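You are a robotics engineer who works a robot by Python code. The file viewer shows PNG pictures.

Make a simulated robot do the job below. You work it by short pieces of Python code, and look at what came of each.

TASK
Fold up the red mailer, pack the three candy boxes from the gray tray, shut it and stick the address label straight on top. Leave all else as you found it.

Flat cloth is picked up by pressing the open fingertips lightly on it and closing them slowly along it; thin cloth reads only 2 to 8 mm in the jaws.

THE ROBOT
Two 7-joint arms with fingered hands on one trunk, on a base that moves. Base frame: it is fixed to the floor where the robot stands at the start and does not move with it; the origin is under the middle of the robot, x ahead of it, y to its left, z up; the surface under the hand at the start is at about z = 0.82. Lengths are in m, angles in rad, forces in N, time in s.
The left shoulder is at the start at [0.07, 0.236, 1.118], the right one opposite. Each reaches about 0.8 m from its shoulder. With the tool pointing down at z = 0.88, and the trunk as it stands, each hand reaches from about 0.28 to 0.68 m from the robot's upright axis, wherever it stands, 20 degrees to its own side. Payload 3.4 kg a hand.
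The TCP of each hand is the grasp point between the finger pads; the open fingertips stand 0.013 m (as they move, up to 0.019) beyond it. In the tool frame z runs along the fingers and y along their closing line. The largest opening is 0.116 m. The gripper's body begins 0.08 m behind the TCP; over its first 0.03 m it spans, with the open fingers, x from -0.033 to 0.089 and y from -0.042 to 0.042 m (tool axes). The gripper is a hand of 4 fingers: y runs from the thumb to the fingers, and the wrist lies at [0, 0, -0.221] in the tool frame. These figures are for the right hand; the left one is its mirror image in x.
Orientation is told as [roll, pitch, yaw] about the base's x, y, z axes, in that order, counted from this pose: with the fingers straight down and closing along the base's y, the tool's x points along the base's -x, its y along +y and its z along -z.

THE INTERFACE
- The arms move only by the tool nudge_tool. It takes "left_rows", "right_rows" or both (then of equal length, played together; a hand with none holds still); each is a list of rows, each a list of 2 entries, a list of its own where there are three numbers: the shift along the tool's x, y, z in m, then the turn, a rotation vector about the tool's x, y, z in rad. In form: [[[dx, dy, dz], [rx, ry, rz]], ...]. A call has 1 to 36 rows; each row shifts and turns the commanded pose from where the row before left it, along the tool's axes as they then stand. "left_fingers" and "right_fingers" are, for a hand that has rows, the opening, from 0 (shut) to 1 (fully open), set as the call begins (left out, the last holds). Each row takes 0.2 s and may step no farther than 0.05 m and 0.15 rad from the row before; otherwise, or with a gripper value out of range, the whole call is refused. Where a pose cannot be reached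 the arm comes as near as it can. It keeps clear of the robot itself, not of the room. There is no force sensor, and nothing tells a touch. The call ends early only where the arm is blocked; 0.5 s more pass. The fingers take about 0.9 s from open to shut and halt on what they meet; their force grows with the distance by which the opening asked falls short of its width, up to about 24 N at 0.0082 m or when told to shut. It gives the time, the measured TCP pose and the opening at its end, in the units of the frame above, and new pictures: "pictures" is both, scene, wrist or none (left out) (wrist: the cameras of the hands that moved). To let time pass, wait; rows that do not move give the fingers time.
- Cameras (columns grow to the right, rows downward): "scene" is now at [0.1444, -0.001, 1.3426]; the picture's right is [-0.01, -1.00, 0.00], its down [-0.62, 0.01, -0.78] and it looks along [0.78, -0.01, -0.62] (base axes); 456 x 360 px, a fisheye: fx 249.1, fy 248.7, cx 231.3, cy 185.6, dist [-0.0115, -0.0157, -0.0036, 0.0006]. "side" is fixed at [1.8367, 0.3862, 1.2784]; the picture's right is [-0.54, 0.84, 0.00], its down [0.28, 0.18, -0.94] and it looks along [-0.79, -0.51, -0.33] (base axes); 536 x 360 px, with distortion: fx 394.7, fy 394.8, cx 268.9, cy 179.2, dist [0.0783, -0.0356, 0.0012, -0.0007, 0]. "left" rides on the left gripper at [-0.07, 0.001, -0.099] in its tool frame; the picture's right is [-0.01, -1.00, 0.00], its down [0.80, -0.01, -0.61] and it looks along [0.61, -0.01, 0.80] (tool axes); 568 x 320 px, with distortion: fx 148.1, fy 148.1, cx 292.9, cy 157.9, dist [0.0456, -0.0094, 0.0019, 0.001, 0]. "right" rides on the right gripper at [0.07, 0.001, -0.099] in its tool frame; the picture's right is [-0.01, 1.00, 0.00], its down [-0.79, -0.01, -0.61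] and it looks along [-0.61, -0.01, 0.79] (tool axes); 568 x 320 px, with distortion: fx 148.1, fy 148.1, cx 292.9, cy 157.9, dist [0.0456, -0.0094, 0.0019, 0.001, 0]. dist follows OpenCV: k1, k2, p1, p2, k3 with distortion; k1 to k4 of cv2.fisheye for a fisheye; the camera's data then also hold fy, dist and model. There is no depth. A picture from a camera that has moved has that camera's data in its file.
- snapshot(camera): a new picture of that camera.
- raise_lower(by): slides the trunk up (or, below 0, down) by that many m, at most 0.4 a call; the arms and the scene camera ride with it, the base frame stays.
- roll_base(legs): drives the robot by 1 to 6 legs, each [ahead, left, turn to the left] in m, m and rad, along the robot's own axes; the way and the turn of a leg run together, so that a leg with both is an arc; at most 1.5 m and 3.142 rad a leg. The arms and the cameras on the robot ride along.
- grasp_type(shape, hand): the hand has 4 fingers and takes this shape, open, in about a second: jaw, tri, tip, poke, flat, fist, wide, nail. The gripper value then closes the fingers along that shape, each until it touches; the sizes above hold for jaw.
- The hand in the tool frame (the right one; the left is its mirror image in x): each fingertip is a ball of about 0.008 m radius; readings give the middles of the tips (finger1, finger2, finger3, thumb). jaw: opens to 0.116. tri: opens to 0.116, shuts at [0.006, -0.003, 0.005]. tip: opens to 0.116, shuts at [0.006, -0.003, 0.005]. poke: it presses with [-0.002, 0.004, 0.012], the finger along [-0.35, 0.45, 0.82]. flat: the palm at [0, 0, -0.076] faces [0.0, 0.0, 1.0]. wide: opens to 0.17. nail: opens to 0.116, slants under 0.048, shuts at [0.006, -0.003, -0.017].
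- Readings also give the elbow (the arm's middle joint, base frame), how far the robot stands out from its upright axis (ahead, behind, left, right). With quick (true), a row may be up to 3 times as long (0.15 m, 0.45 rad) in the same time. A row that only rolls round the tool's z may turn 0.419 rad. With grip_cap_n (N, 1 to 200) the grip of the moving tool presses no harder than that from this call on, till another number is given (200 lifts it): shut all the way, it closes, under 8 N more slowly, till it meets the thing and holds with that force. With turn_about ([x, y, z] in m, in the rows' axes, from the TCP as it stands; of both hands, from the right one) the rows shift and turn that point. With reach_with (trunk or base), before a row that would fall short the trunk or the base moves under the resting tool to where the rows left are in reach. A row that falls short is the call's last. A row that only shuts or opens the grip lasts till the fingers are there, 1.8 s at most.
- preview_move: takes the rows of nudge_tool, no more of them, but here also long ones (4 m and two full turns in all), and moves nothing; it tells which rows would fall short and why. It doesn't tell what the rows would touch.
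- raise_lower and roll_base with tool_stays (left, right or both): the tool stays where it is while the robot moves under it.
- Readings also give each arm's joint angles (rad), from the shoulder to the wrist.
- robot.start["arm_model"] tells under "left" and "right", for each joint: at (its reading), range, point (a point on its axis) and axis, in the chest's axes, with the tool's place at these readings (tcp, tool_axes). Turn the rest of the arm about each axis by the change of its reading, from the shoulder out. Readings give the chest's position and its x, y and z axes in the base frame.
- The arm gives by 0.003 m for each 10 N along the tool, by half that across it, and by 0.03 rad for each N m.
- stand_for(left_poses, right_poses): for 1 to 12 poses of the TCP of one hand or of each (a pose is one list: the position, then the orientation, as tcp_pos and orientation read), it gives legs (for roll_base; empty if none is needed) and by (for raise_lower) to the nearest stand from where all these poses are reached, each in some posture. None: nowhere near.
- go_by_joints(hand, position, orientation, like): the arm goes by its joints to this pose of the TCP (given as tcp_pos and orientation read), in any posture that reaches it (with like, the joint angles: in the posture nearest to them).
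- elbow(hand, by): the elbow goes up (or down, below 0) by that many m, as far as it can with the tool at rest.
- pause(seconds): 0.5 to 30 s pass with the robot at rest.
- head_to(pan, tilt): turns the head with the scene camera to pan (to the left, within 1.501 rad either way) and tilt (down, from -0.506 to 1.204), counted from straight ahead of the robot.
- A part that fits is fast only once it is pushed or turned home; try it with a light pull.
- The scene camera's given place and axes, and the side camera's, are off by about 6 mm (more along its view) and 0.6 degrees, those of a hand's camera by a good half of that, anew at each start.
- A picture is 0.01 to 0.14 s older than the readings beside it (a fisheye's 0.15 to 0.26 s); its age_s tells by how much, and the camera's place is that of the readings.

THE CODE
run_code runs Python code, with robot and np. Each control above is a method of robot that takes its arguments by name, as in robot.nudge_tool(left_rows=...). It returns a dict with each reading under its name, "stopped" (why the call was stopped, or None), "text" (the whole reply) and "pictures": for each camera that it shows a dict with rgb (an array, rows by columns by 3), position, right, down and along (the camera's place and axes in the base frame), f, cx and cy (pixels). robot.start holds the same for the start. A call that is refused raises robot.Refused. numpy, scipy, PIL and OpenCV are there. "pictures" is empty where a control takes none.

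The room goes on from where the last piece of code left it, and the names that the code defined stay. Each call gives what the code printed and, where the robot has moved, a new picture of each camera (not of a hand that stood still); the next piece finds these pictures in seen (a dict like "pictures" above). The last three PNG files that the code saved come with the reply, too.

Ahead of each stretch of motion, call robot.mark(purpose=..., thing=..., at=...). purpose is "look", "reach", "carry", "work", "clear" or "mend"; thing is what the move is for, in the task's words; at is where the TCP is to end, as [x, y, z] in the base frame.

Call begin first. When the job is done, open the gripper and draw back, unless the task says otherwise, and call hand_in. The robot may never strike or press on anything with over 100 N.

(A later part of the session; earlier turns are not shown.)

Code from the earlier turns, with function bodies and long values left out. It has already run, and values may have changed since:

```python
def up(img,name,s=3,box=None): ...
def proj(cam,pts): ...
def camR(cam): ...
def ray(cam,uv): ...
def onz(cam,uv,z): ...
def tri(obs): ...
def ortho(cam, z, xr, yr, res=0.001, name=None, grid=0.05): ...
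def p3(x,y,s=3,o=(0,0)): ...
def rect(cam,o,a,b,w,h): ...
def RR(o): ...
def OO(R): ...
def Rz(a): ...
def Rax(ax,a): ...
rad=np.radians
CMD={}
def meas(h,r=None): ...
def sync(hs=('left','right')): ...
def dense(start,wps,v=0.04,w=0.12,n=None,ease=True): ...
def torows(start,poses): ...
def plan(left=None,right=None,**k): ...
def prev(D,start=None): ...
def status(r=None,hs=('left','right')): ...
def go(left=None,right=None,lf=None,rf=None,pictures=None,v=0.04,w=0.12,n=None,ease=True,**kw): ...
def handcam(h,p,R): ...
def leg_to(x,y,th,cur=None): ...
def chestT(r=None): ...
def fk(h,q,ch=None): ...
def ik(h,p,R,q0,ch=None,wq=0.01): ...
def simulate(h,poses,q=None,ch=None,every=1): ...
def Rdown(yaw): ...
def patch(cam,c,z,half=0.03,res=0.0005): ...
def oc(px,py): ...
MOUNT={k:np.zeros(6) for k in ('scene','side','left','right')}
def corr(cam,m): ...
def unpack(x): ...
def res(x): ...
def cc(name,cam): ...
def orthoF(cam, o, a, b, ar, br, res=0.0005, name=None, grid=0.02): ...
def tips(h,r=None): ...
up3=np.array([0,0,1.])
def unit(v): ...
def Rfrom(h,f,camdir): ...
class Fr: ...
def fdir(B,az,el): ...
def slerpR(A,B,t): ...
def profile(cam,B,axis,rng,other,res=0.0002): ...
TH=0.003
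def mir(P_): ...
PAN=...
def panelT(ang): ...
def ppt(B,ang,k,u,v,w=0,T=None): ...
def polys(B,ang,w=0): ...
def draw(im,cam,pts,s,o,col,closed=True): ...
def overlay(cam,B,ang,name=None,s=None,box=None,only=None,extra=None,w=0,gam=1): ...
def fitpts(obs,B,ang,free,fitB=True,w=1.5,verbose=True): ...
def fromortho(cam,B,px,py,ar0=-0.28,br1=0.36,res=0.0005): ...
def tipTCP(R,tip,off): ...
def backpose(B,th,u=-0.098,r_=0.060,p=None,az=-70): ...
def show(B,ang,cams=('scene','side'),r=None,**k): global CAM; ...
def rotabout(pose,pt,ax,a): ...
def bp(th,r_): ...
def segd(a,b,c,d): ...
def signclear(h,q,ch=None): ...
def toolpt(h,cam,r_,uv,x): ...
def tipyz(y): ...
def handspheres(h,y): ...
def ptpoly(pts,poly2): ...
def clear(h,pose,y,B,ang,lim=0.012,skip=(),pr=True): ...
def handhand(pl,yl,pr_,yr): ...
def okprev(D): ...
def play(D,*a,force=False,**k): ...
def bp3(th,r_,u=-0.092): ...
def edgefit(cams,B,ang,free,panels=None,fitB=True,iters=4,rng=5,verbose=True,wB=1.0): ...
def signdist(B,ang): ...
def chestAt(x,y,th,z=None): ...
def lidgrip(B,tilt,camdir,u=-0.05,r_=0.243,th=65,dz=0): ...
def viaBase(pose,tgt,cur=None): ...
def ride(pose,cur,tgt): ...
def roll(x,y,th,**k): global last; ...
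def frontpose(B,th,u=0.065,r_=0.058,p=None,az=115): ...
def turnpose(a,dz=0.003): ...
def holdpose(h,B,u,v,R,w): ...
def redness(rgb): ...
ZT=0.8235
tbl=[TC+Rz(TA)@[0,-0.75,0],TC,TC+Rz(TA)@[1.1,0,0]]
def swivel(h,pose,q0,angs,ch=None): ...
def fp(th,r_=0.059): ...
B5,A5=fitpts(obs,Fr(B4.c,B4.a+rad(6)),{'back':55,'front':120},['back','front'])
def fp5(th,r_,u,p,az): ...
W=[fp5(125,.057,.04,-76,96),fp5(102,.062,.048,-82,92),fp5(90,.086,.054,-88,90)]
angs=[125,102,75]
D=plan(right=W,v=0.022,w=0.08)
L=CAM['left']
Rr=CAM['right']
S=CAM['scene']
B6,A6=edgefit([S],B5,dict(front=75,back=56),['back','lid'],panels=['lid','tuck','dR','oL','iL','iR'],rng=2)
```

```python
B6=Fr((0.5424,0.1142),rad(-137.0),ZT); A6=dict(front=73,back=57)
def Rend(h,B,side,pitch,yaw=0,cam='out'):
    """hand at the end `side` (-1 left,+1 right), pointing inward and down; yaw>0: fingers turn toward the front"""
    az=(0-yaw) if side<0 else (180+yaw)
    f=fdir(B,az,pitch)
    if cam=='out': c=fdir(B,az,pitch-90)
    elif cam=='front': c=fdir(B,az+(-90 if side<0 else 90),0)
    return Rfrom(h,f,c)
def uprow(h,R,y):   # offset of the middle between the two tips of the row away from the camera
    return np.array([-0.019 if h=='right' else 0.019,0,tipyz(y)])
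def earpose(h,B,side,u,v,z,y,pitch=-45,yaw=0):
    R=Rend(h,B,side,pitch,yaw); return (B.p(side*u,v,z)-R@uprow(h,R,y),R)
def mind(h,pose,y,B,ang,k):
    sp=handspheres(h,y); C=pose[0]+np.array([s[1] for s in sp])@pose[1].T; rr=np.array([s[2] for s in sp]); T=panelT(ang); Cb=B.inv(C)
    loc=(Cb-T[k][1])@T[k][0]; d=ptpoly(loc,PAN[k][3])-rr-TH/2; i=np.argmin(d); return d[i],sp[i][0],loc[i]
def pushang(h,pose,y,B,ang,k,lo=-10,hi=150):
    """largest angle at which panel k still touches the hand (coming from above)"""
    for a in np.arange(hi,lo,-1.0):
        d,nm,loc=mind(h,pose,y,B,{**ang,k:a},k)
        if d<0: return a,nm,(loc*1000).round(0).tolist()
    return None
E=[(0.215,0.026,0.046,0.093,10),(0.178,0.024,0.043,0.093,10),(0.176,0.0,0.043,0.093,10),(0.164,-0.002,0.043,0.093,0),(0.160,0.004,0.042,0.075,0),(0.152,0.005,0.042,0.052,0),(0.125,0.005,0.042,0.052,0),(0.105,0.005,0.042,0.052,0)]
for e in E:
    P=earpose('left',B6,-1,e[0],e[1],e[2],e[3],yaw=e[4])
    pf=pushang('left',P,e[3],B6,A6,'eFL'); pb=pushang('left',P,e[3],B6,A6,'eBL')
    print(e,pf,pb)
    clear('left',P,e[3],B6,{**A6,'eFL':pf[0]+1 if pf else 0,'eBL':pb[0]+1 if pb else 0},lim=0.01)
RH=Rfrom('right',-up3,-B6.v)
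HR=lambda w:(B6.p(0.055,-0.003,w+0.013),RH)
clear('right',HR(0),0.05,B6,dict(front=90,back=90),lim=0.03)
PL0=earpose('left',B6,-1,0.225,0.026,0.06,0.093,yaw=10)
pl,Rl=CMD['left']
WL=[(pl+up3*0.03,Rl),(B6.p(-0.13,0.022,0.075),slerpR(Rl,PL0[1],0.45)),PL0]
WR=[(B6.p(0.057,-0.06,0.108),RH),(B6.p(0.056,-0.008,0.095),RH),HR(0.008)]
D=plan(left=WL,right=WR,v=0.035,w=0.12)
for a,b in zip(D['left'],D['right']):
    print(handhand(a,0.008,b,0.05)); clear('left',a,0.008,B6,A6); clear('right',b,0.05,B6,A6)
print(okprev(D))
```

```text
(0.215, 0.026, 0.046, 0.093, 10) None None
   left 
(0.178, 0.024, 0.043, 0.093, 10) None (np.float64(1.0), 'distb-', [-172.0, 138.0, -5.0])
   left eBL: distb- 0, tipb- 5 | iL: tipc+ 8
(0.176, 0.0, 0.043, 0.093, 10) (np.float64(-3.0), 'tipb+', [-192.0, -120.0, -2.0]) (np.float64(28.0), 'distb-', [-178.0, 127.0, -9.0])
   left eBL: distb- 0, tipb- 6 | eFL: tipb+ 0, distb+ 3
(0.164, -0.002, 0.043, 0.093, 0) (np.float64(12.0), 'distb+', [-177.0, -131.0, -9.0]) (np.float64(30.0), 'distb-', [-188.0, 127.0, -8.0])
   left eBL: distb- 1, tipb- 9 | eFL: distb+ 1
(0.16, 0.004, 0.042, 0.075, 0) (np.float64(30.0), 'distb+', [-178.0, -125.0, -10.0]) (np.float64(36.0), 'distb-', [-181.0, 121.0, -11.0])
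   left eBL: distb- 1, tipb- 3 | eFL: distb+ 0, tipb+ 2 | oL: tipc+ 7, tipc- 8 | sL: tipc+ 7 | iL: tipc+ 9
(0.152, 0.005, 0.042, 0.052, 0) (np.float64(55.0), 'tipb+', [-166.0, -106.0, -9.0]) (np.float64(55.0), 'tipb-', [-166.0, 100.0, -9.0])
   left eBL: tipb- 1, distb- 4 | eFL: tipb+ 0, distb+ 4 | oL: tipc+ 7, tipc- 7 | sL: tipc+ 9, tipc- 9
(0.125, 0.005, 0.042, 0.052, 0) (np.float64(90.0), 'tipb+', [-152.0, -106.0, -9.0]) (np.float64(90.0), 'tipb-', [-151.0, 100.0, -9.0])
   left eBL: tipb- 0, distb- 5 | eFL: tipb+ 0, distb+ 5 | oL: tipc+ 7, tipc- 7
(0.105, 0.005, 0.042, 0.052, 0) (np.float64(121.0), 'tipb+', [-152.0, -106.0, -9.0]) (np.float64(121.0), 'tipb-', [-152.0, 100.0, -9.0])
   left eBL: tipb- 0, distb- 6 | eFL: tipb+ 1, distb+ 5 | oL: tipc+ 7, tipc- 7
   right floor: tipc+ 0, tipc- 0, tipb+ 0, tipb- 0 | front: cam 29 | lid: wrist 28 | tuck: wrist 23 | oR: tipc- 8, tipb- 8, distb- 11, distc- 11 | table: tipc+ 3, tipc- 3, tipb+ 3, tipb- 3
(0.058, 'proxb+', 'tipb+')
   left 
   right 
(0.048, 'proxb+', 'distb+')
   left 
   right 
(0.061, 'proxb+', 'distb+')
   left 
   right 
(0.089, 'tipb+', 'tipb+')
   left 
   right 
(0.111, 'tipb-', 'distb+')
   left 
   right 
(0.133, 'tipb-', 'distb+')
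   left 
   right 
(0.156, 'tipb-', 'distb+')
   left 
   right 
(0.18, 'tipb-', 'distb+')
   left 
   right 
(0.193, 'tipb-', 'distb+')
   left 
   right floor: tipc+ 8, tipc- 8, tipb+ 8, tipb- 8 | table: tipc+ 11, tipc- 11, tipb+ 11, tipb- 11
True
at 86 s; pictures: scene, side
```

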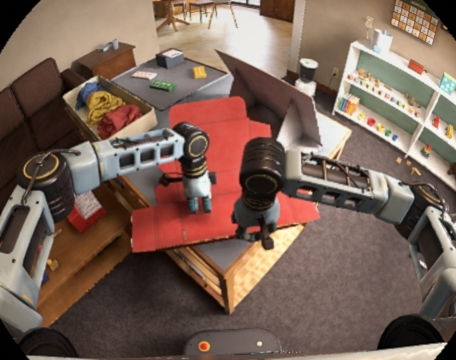

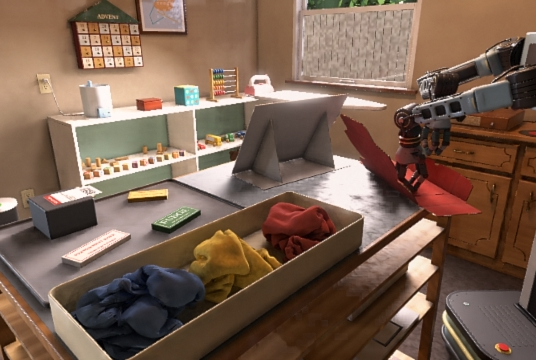

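```python
robot.mark(purpose='reach',thing='red mailer: floor and left ears',at=list(map(float,PL0[0])))
r=play(D,None,0.5)
r=robot.grasp_type(shape='wide',hand='left'); last=r
print([l for l in r['text'].split('\n') if 'finger' in l or 'width' in l])
status()
show(B6,A6,cams=('scene','left','right'))
```

```text
left [0.7292 0.2514 0.8617] rpy [0.001 0.778 0.586] err mm [0.5 0.2 0.3] rad [ 0.005 -0.006  0.009] w 0.0005 q [0.354, 0.752, -0.332, 1.463, 1.571, -1.503, -3.012] elb [0.7091, 0.605, 1.0218]
right [0.5021 0.0798 0.8439] rpy [-0.004  0.    -0.813] err mm [ 2.   0.9 -0.6] rad [-0.003  0.003  0.007] w 0.0848 q [1.058, 0.342, -1.339, 1.445, 1.084, -1.553, -0.668] elb [0.1994, 0.0796, 1.0802]
t 90.0 stopped None base [0.2683, 0.5039, -0.962] chest [0.2726, 0.5009, 1.2117]
['left_gripper_width: 0.1699', 'left_fingertips: [[-0.0188, 0.0904, -0.01], [0.0192, 0.087, -0.0077], [0.0184, -0.0871, -0.0056], [-0.0188, -0.0904, -0.0103]]', 'right_gripper_width: 0.0848', 'right_fingertips: [[0.0194, 0.0502, 0.0049], [-0.019, 0.0502, 0.0053], [-0.02, -0.0515, 0.0053], [0.0193, -0.0509, 0.0051]]']
left [0.7292 0.2514 0.8617] rpy [0.001 0.778 0.586] err mm [0.5 0.2 0.3] rad [ 0.005 -0.006  0.009] w 0.1699 q [0.354, 0.752, -0.332, 1.461, 1.571, -1.503, -3.012] elb [0.7091, 0.605, 1.0218]
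right [0.5022 0.0795 0.8444] rpy [-0.004  0.    -0.813] err mm [ 2.1  0.6 -0.1] rad [-0.003  0.003  0.007] w 0.0848 q [1.058, 0.342, -1.339, 1.445, 1.084, -1.553, -0.67] elb [0.1994, 0.0796, 1.0802]
t 90.9 stopped None base [0.2683, 0.5039, -0.964] chest [0.2726, 0.5009, 1.2117]
a.png box (115, 80, 334, 267) s 5.348
b.png box (143, 51, 477, 320) s 3.717
c.png box (0, 0, 568, 320) s 2.641
at 91 s; pictures: scene, right, left, side, a.png, b.png, c.png
```

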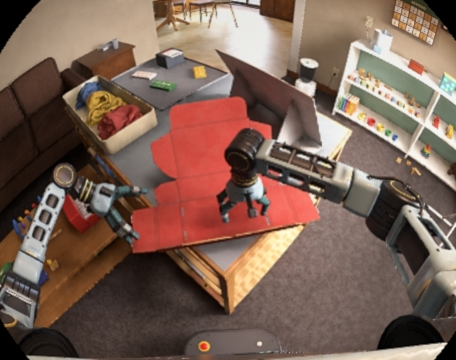

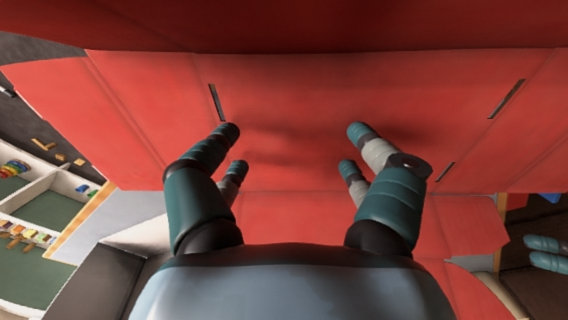

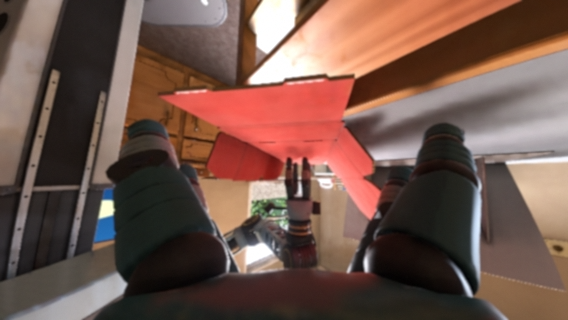

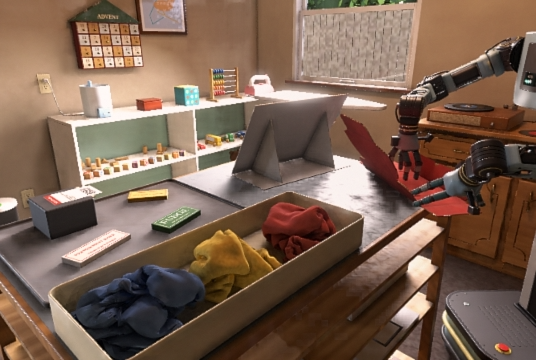

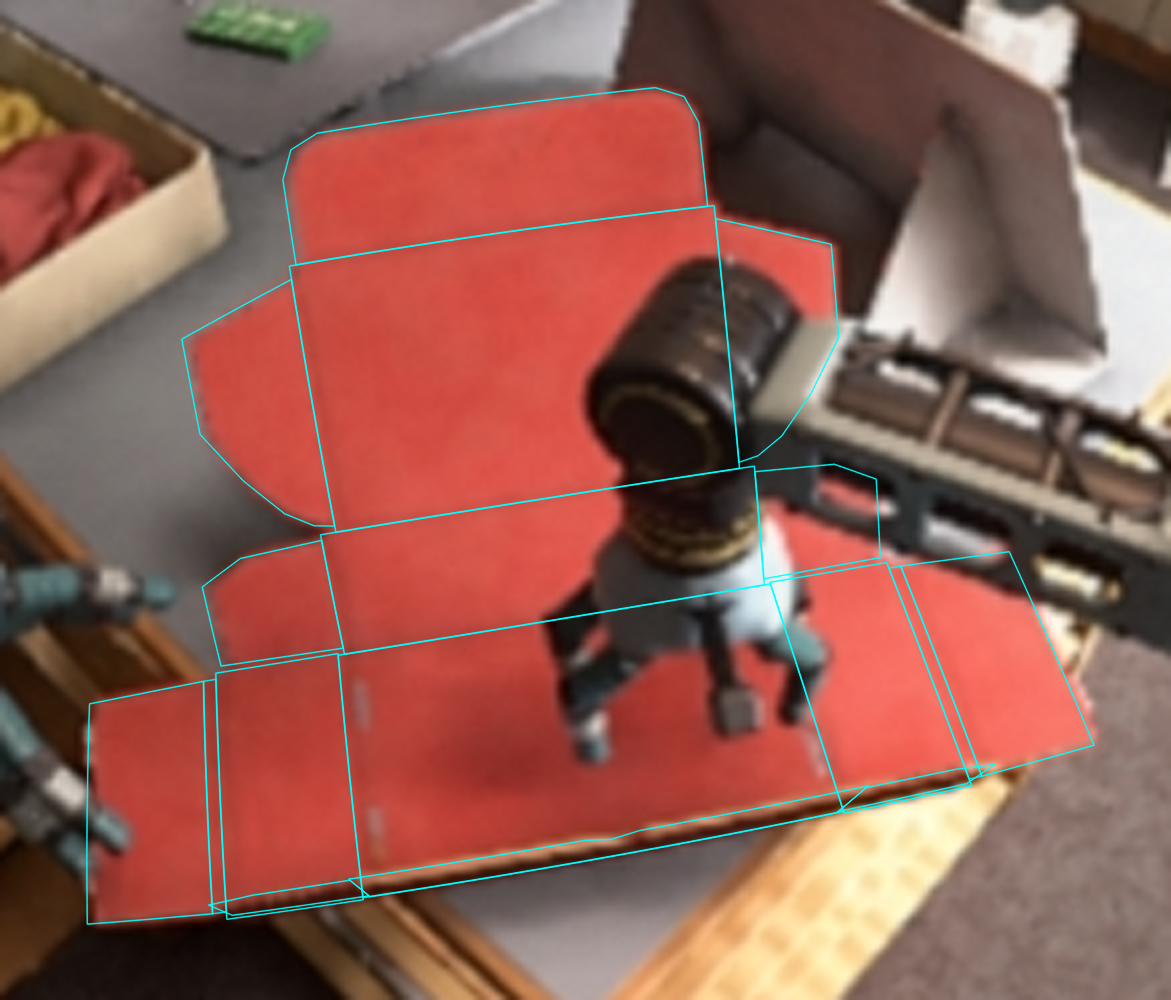

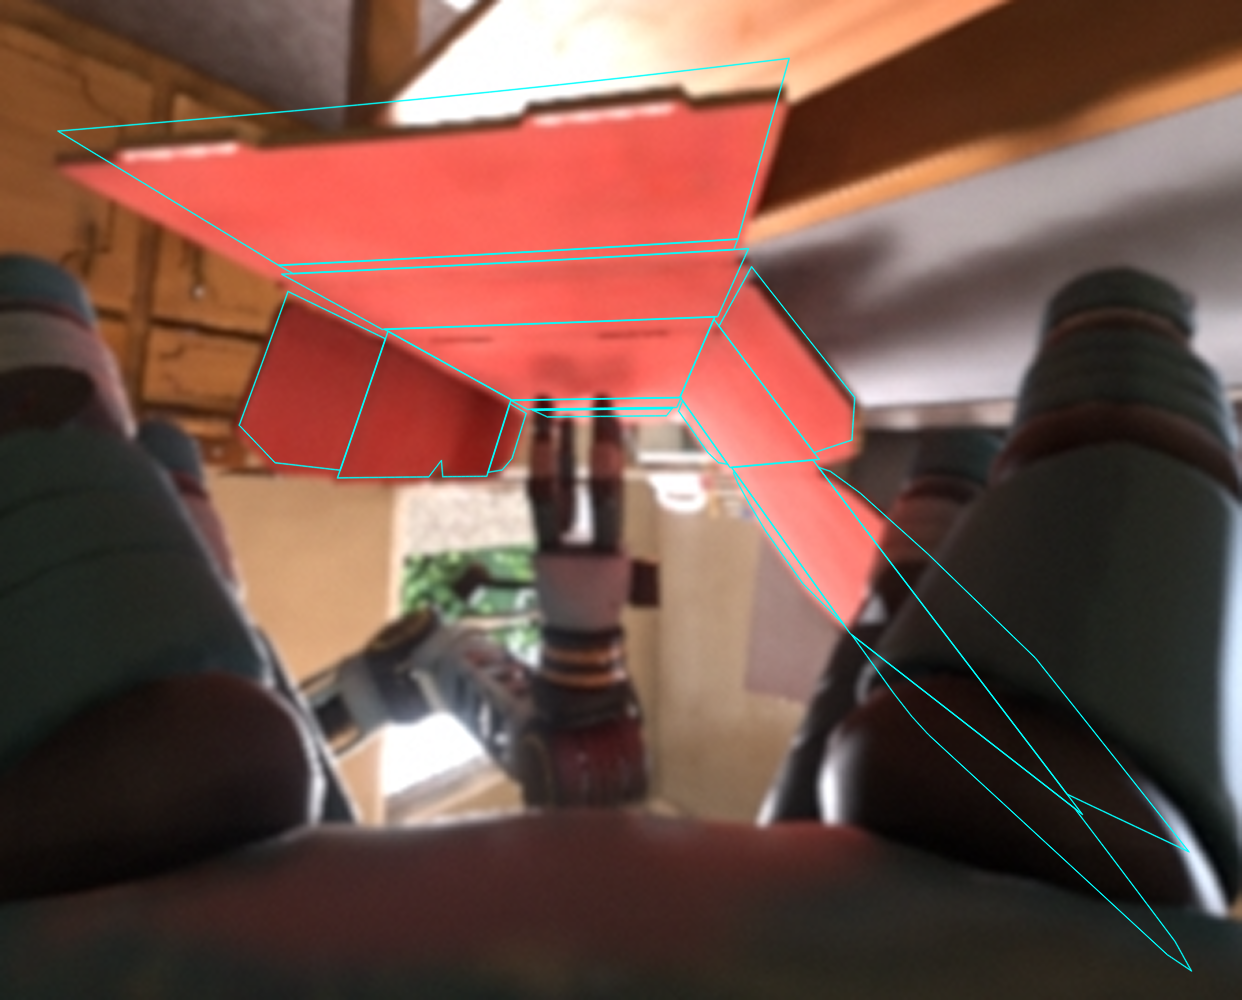

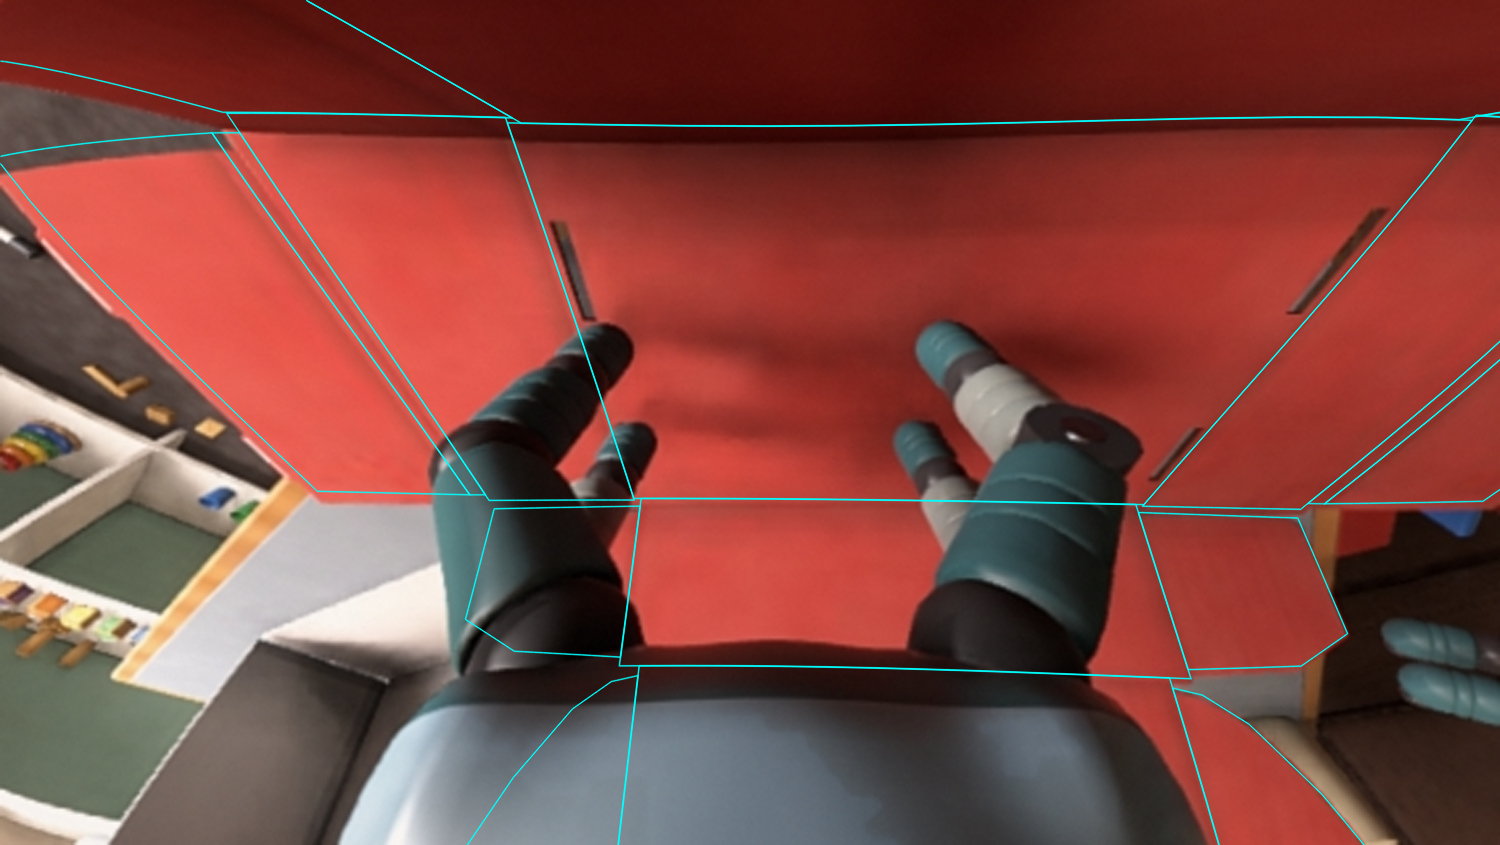

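```python
def tipyz(y): return np.interp(y,[0.004,0.024,0.045,0.066,0.08,0.089,0.094],[0.003,0.003,0.005,0.005,-0.002,-0.009,-0.013])
E=[(0.207,0.034,0.048,0.089,12),(0.182,0.032,0.043,0.089,12),(0.181,0.010,0.043,0.089,12),(0.179,-0.011,0.043,0.089,11),(0.165,-0.011,0.043,0.089,0)]
WL=[]
for e in E:
    P=earpose('left',B6,-1,e[0],e[1],e[2],e[3],yaw=e[4]); WL.append(P)
    pf=pushang('left',P,e[3],B6,A6,'eFL'); pb=pushang('left',P,e[3],B6,A6,'eBL')
    print(e,pf,pb)
    clear('left',P,e[3],B6,{**A6,'oL':2.5,'eFL':pf[0]+1 if pf else 0,'eBL':pb[0]+1 if pb else 0},lim=0.01)
DL=dense(CMD['left'],WL,v=0.018,w=0.1)
PH=HR(-0.0065)
DR=[HR(0.0),PH]+[PH]*(len(DL)-2)
D={'left':DL,'right':DR}; print(len(DL),okprev(D))
# later part preview
WL2=[earpose('left',B6,-1,0.15,0.005,0.042,0.052),earpose('left',B6,-1,0.10,0.005,0.042,0.052)]
print(okprev({'left':DL+dense(DL[-1],WL2)}))
```

```text
(0.207, 0.034, 0.048, 0.089, 12) None None
   left iL: tipc+ 7
(0.182, 0.032, 0.043, 0.089, 12) None (np.float64(-6.0), 'distb-', [-170.0, 138.0, -6.0])
   left eBL: distb- 0, tipb- 2 | iL: tipc+ 3, distc+ 8
(0.181, 0.01, 0.043, 0.089, 12) None (np.float64(21.0), 'distb-', [-179.0, 131.0, -8.0])
   left eBL: distb- 1, tipb- 6 | eFL: tipb+ 8 | iL: tipc+ 4, distc+ 8
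(0.179, -0.011, 0.043, 0.089, 11) None (np.float64(36.0), 'distb-', [-185.0, 120.0, -10.0])
   left eBL: distb- 1, tipb- 2 | eFL: tipb+ 8, distb+ 9 | oL: tipc- 8
(0.165, -0.011, 0.043, 0.089, 0) (np.float64(4.0), 'distb+', [-179.0, -133.0, -6.0]) (np.float64(36.0), 'distb-', [-187.0, 119.0, -10.0])
   left eBL: distb- 1, tipb- 5 | eFL: distb+ 0, tipb+ 9 | oL: tipc- 7 | sL: tipc- 8 | iL: tipc- 8
left hand would fall short: row 1, 2 (row 1: joint 7 at its end (1 is at the shoulder); short by 0.01 m and 0.017 rad; another posture of the arm reaches the last pose; with reach_with the robot looks for a place from which the rows are in reach)
left fingertips at the last pose, as now bent (base frame): [[0.616, 0.319, 0.839], [0.597, 0.297, 0.864], [0.716, 0.169, 0.864], [0.74, 0.187, 0.84]]
right fingertips at the last pose, as now bent (base frame): [[0.526, 0.127, 0.825], [0.552, 0.099, 0.826], [0.478, 0.03, 0.826], [0.452, 0.058, 0.826]]
8 False
left hand would fall short: row 1, 2 (row 1: joint 7 at its end (1 is at the shoulder); short by 0.01 m and 0.017 rad; another posture of the arm reaches the last pose; with reach_with the robot looks for a place from which the rows are in reach)
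left fingertips at the last pose, as now bent (base frame): [[0.587, 0.27, 0.848], [0.567, 0.248, 0.872], [0.687, 0.12, 0.873], [0.711, 0.137, 0.849]]
False
at 91 s; pictures: scene, side
```

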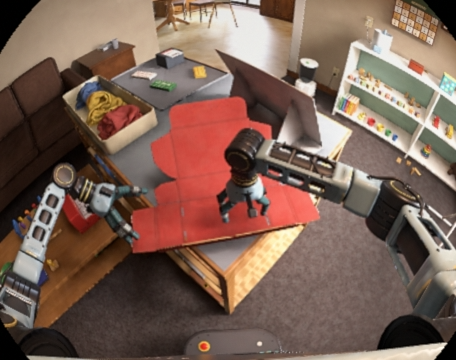

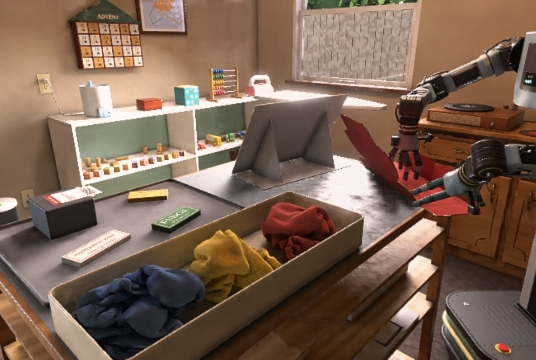

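```python
print([ (j['range']) for j in robot.start['arm_model']['left']['joints']] if 'joints' in robot.start['arm_model']['left'] else robot.start['arm_model']['left'])
def earpose(h,B,side,u,v,z,y,pitch=-45,yaw=0,roll=0):
    R=Rend(h,B,side,pitch,yaw)@Rz(rad(roll)); return (B.p(side*u,v,z)-R@uprow(h,R,y),R)
for pitch,yaw,ro in [(-45,10,0),(-45,10,3),(-45,10,-3),(-40,10,0),(-50,10,0),(-45,8,0),(-45,11,4),(-45,11,-4)]:
    W=[earpose('left',B6,-1,0.207,0.040,0.048,0.089,pitch,yaw,ro),earpose('left',B6,-1,0.182,0.038,0.043,0.089,pitch,yaw,ro)]
    t=robot.preview_move(left_rows=torows(CMD['left'],dense(CMD['left'],W,v=0.018)))['text']
    P=W[-1]; print(pitch,yaw,ro,t[:110].replace('\n',' '), [ (B6.inv(P[0]+P[1]@np.array([x,y,-0.009]))*1000).round(0).tolist() for x in (0.019,-0.019) for y in (0.089,-0.089)])
```

```text
{'at': [1.57725, 0.81786, -1.13918, 1.53135, -1.58528, 2.00556, -0.85975], 'range': [[-1.15192, 2.96706], [-0.40143, 2.56563], [-2.56563, 2.56563], [0.03491, 2.51327], [-2.86234, 2.86234], [-2.00713, 2.00713], [-3.00197, 3.00197]], 'point': [[0.0669, 0.1691, -0.0037], [0.0669, 0.236, -0.0037], [0.123, 0.2958, -0.0032], [0.2728, 0.4177, 0.0102], [0.3582, 0.3818, 0.0511], [0.4996, 0.2597, 0.1387], [0.4999, 0.2597, 0.0837]], 'axis': [[0.0, -1.0, -0.0001], [-0.0092, -0.0001, 1.0], [-0.6838, -0.7296, -0.0064], [0.3136, -0.286, -0.9055], [-0.6853, 0.5919, -0.4243], [0.6527, 0.7577, 0.0028], [-0.0044, 0.0001, 1.0]], 'slides': [False, False, False, False, False, False, False], 'tcp': [0.5006, 0.2597, -0.0827], 'tool_axes': [[-1.0, 0.0, -0.0044], [0.0, 1.0, -0.0001], [0.0044, -0.0001, -1.0]]}
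-45 10 0 left hand would fall short: row 1, 2 (row 1: joint 7 at its end (1 is at the shoulder); short by 0.01 m and 0. [[-197.0, -50.0, 43.0], [-167.0, 126.0, 43.0], [-224.0, -45.0, 16.0], [-193.0, 130.0, 16.0]]
-45 10 3 left hand would fall short: row 1, 2 (row 1: joint 7 at its end (1 is at the shoulder); short by 0.01 m and 0. [[-201.0, -49.0, 40.0], [-163.0, 125.0, 46.0], [-227.0, -42.0, 13.0], [-189.0, 132.0, 19.0]]
-45 10 -3 left hand would fall short: row 1 (row 1: joint 7 at its end (1 is at the shoulder); short by 0.01 m and 0.017 [[-194.0, -50.0, 46.0], [-170.0, 126.0, 40.0], [-221.0, -47.0, 19.0], [-197.0, 129.0, 13.0]]
-40 10 0 left hand would fall short: row 1, 2 (row 1: joint 7 at its end (1 is at the shoulder); short by 0.01 m and 0. [[-197.0, -50.0, 43.0], [-167.0, 126.0, 43.0], [-222.0, -45.0, 14.0], [-191.0, 130.0, 14.0]]
-50 10 0 every row is in reach left fingertips at the last pose, as now bent (base frame): [[0.679, 0.302, 0.842], [0.6 [[-197.0, -50.0, 43.0], [-167.0, 126.0, 43.0], [-226.0, -45.0, 19.0], [-195.0, 131.0, 19.0]]
-45 8 0 left hand would fall short: row 1 (row 1: joint 7 at its end (1 is at the shoulder); short by 0.01 m and 0.017 [[-194.0, -50.0, 43.0], [-170.0, 126.0, 43.0], [-221.0, -46.0, 16.0], [-196.0, 130.0, 16.0]]
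-45 11 4 left hand would fall short: row 1, 2 (row 1: joint 7 at its end (1 is at the shoulder); short by 0.01 m and 0. [[-203.0, -48.0, 39.0], [-161.0, 124.0, 47.0], [-229.0, -41.0, 12.0], [-187.0, 132.0, 21.0]]
-45 11 -4 left hand would fall short: row 1 (row 1: joint 7 at its end (1 is at the shoulder); short by 0.01 m and 0.017 [[-195.0, -50.0, 47.0], [-169.0, 126.0, 39.0], [-221.0, -47.0, 21.0], [-196.0, 129.0, 12.0]]
at 91 s; pictures: scene, side
```

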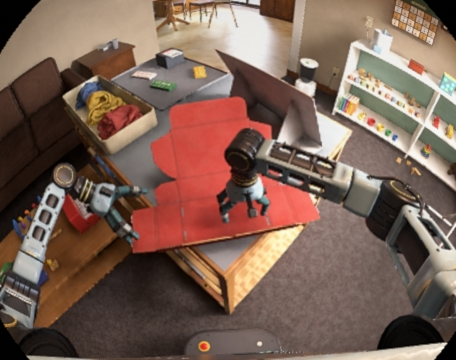

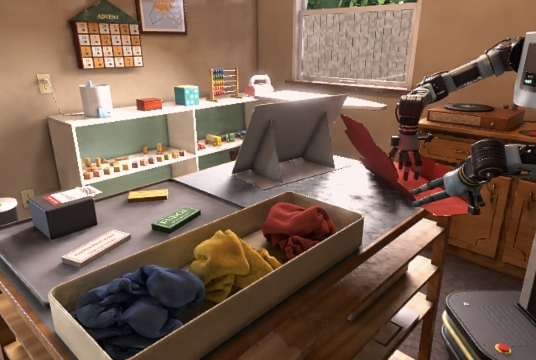

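```python
E=[(0.205,0.040,0.048,0.089,10,-2),(0.181,0.039,0.042,0.089,11,-2),(0.181,0.012,0.042,0.089,13,-2),(0.179,-0.011,0.042,0.089,12,0),(0.164,-0.011,0.042,0.089,0,0)]
WL=[]
for e in E:
    P=earpose('left',B6,-1,e[0],e[1],e[2],e[3],-50,e[4],e[5]); WL.append(P)
    pf=pushang('left',P,e[3],B6,A6,'eFL'); pb=pushang('left',P,e[3],B6,A6,'eBL')
    print(e,pf,pb)
    clear('left',P,e[3],B6,{**A6,'oL':2.5,'eFL':pf[0]+1 if pf else 0,'eBL':pb[0]+1 if pb else 0},lim=0.012)
DL=dense(CMD['left'],WL,v=0.018,w=0.1)
DR=[HR(0.0),PH]+[PH]*(len(DL)-2)
D={'left':DL,'right':DR}; ok=okprev(D); print(len(DL),ok)
if ok:
    robot.mark(purpose='work',thing='red mailer: fold the left ears in',at=list(map(float,WL[-1][0])))
    r=play(D,pictures='both')
    show(B6,{**A6,'eBL':36,'eFL':4},cams=('scene','left','right'))
```

```text
(0.205, 0.04, 0.048, 0.089, 10, -2) None None
   left iL: tipc+ 12
(0.181, 0.039, 0.042, 0.089, 11, -2) None None
   left eBL: distb- 11 | iL: tipc+ 7, distc+ 12 | table: tipc- 11
(0.181, 0.012, 0.042, 0.089, 13, -2) None (np.float64(19.0), 'distb-', [-178.0, 131.0, -8.0])
   left eBL: distb- 0, tipb- 8 | eFL: tipb+ 8 | iL: tipc+ 7, distc+ 12 | table: tipc- 11
(0.179, -0.011, 0.042, 0.089, 12, 0) None (np.float64(38.0), 'distb-', [-183.0, 120.0, -10.0])
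   left eBL: distb- 1, tipb- 3 | eFL: tipb+ 10, distb+ 10 | oL: tipc- 9 | sL: tipc- 12
(0.164, -0.011, 0.042, 0.089, 0, 0) (np.float64(5.0), 'distb+', [-176.0, -133.0, -7.0]) (np.float64(37.0), 'distb-', [-185.0, 119.0, -10.0])
   left eBL: distb- 0, tipb- 6 | eFL: distb+ 0, tipb+ 10 | oL: tipc- 8 | sL: tipc- 9 | iL: tipc- 9
9 True
left [0.6649 0.2417 0.8463] rpy [-0.006  0.699  0.753] err mm [ 3.6  1.6 -0.1] rad [-0.004 -0.003  0.006] w 0.1695 q [0.175, 0.759, -0.365, 1.785, 1.374, -1.281, -2.653] elb [0.6889, 0.6298, 1.0101]
right [0.5035 0.08   0.8358] rpy [ 0.001 -0.004 -0.816] err mm [3.4 1.1 5.8] rad [-0.002 -0.003  0.004] w 0.0852 q [1.044, 0.337, -1.342, 1.421, 1.073, -1.529, -0.682] elb [0.199, 0.0852, 1.0782]
t 93.5 stopped None base [0.2683, 0.5039, -0.964] chest [0.2709, 0.5035, 1.2112]
a.png box (115, 80, 333, 266) s 5.376
b.png box (58, 0, 568, 320) s 2.941
c.png box (0, 0, 568, 320) s 2.641
at 94 s; pictures: scene, right, left, side, a.png, b.png, c.png
```

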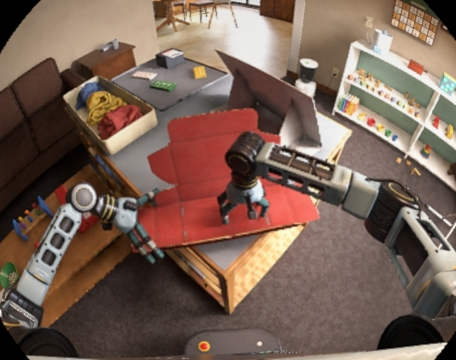

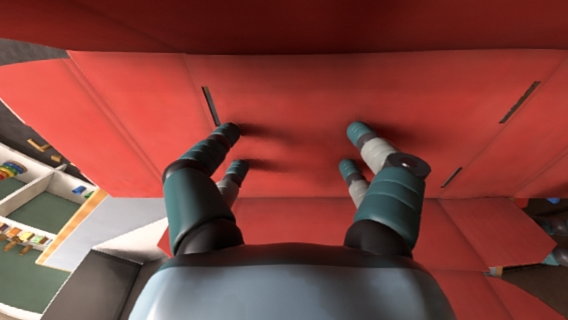

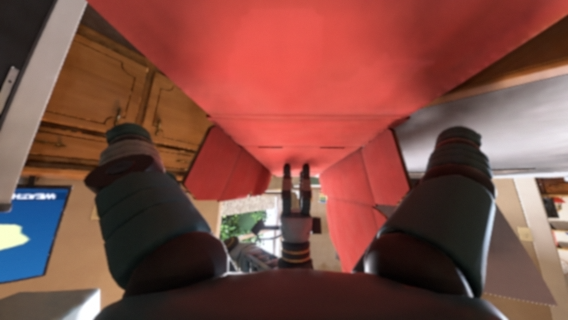

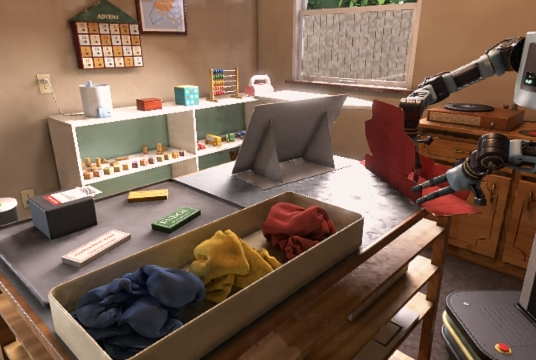

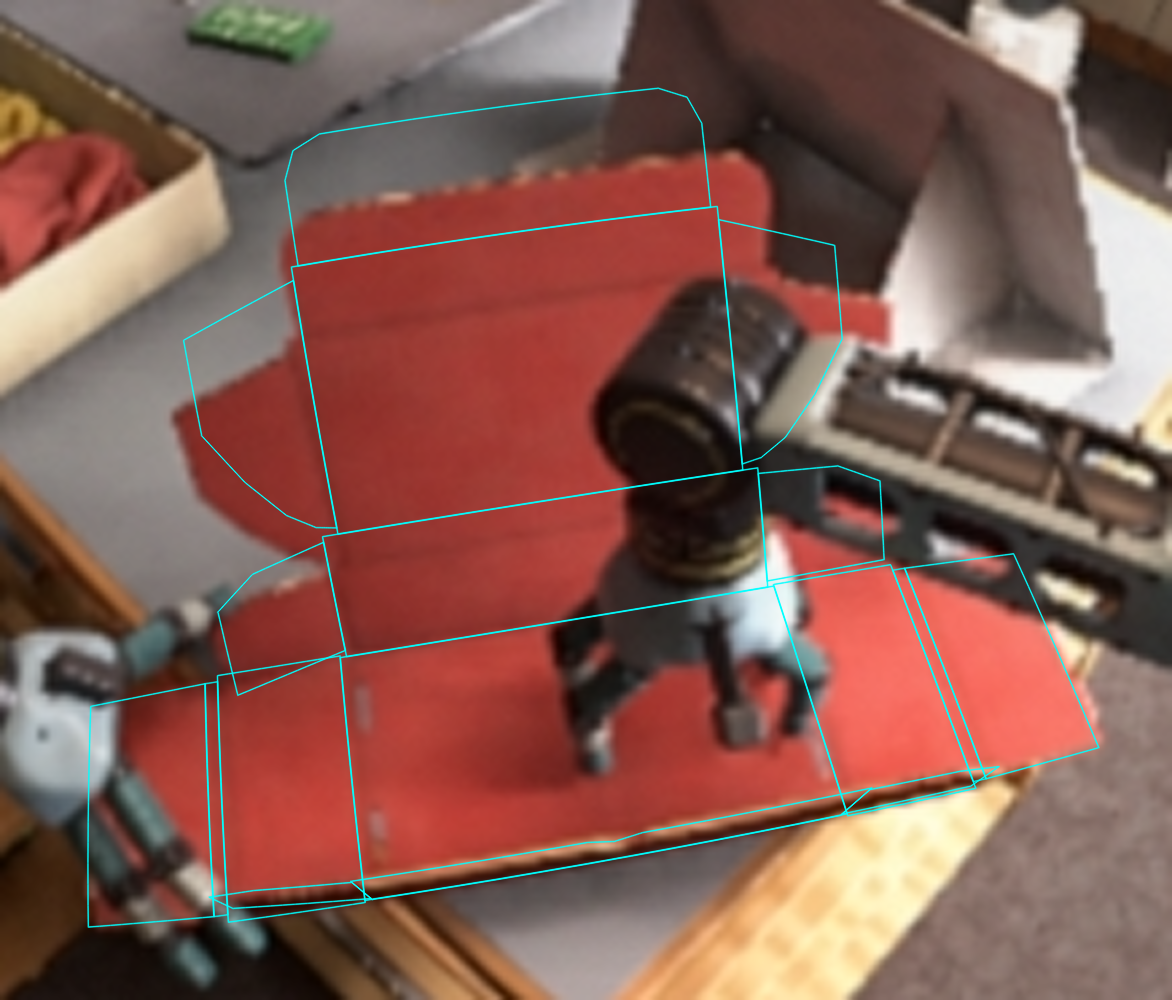

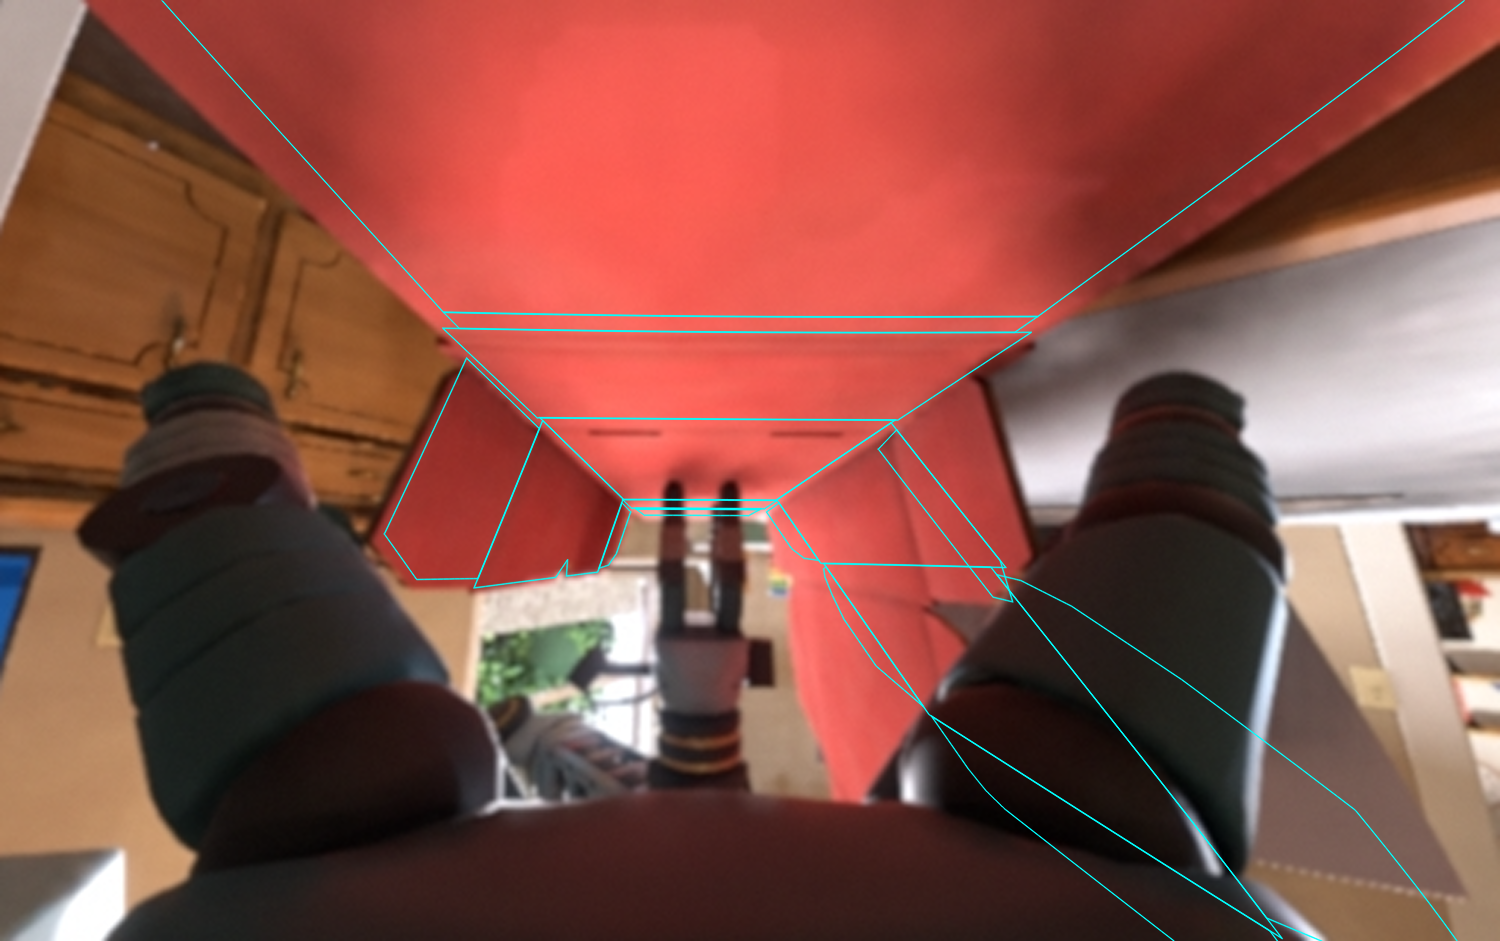

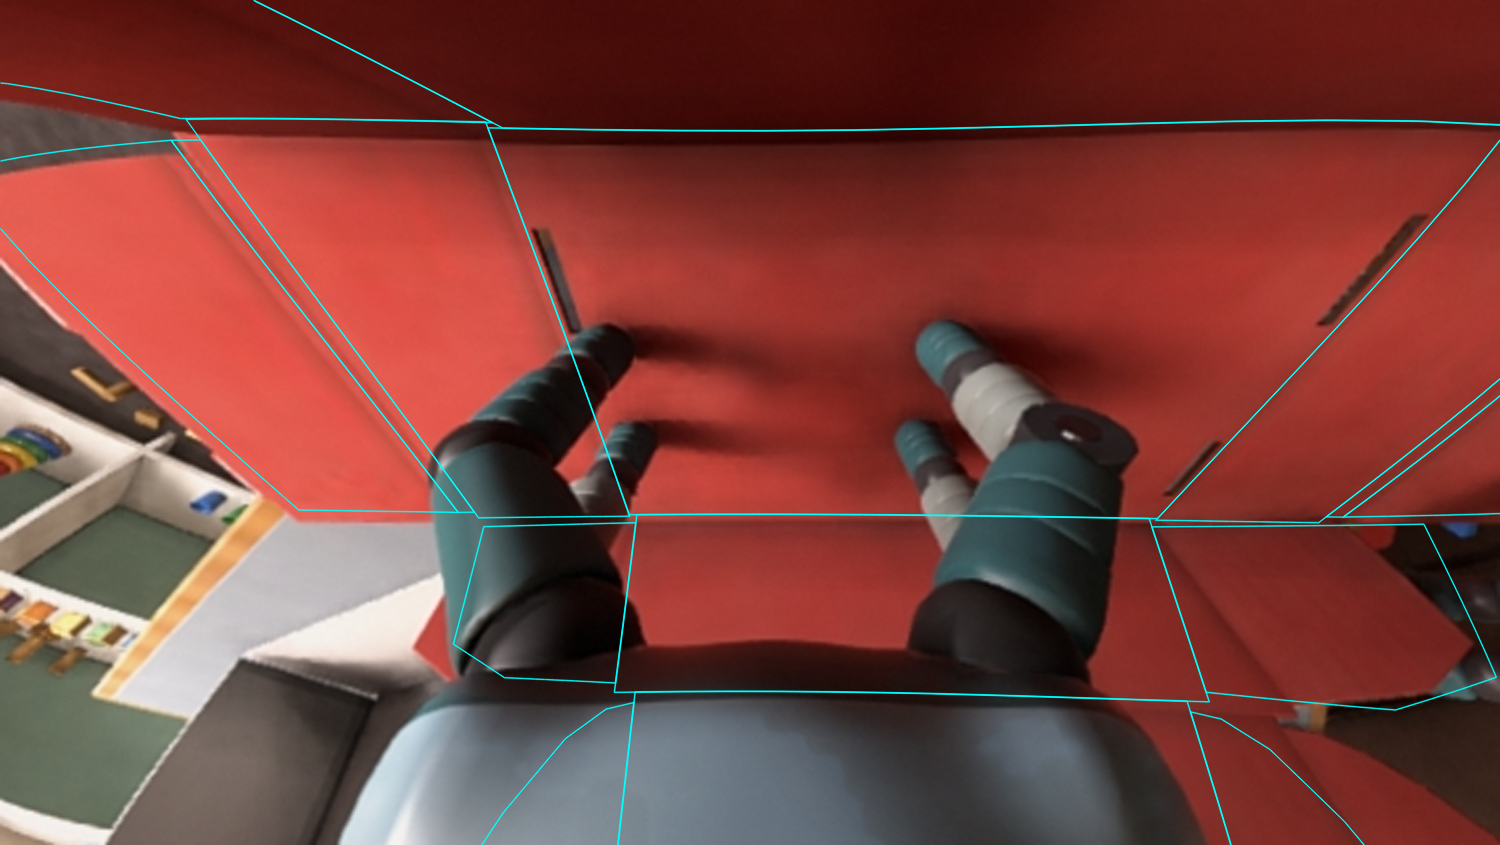

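```python
L=CAM['left']; Rr=CAM['right']; S=CAM['scene']
pl_=lambda x,y:p3(x,y,2.941,(58,0)); pr_=lambda x,y:p3(x,y,2.641,(0,0)); ps_=lambda x,y:p3(x,y,5.376,(115,80))
# recalibrate the left camera on known things in this picture
rp,rR=meas('right'); rt=np.array(last['right_fingertips'])@rR.T+rp
print((B6.inv(rt)*1000).round(1))
print('proj tips',[( (proj(L,p)-np.array([58,0])+0.5)*2.941).round(0).tolist() for p in rt])
for q in [(588,432),(661,433),(770,434),(843,435),(438,341),(1035,345)]:
    print(q,(B6.inv(onz(L,pl_(*q),ZT))*1000).round(1))
obs=[(Rr,'eBL',(-183.5,122),pr_(1471,647)),(Rr,'eBL',(-183.5,76),pr_(1349,528)),(Rr,'back',(-115.6,136.5),pr_(1270,700)),(Rr,'eBR',(183.5,122),pr_(414,648)),
     (S,'dL',(-167.5,253),ps_(173,413)),(S,'dR',(167.5,253),ps_(889,303)),(S,'lid',(-107.4,279.8),ps_(293,338)),(S,'lid',(107.4,279.8),ps_(772,268)),(S,'tuck',(0,343),ps_(520,178))]
_,A7=fitpts(obs,B6,{**A6,'back':80},['back','lid','tuck','eBL','eBR','dL','dR'],fitB=False)
for nm,fn in (('right','a.png'),('left','b.png')): overlay(CAM[nm],B6,A7,fn)
```

```text
[[  1.7 -21.1   7.4]
 [  0.8  17.4   7.3]
 [103.2  18.7   7. ]
 [102.  -19.9   8.3]]
proj tips [[674.0, 489.0], [731.0, 489.0], [721.0, 507.0], [678.0, 508.0]]
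(588, 432) [[-104.   -55.3    0. ]]
(661, 433) [[-103.3  -23.6    0. ]]
(770, 434) [[-102.8   24.4    0. ]]
(843, 435) [[-101.9   56.7    0. ]]
(438, 341) [[-183.6  -75.5    0. ]]
(1035, 345) [[-183.7   76.2    0. ]]
c [0.5424 0.1142 0.8235] a -137.0 {'back': np.float64(76.2), 'lid': np.float64(9.7), 'tuck': np.float64(1.6), 'eBL': np.float64(9.3), 'eBR': np.float64(1.0), 'dL': np.float64(3.2), 'dR': np.float64(1.5)} res [[-1.5, -0.5], [0.2, -3.7], [0.2, -0.3], [0.5, -1.7], [-1.9, 0.1], [0.2, -0.1], [-2.2, 0.1], [-0.7, 0.0], [-0.5, 0.1]]
a.png box (0, 0, 568, 320) s 2.641
b.png box (58, 0, 481, 320) s 3.125
at 94 s; pictures: a.png, b.png
```

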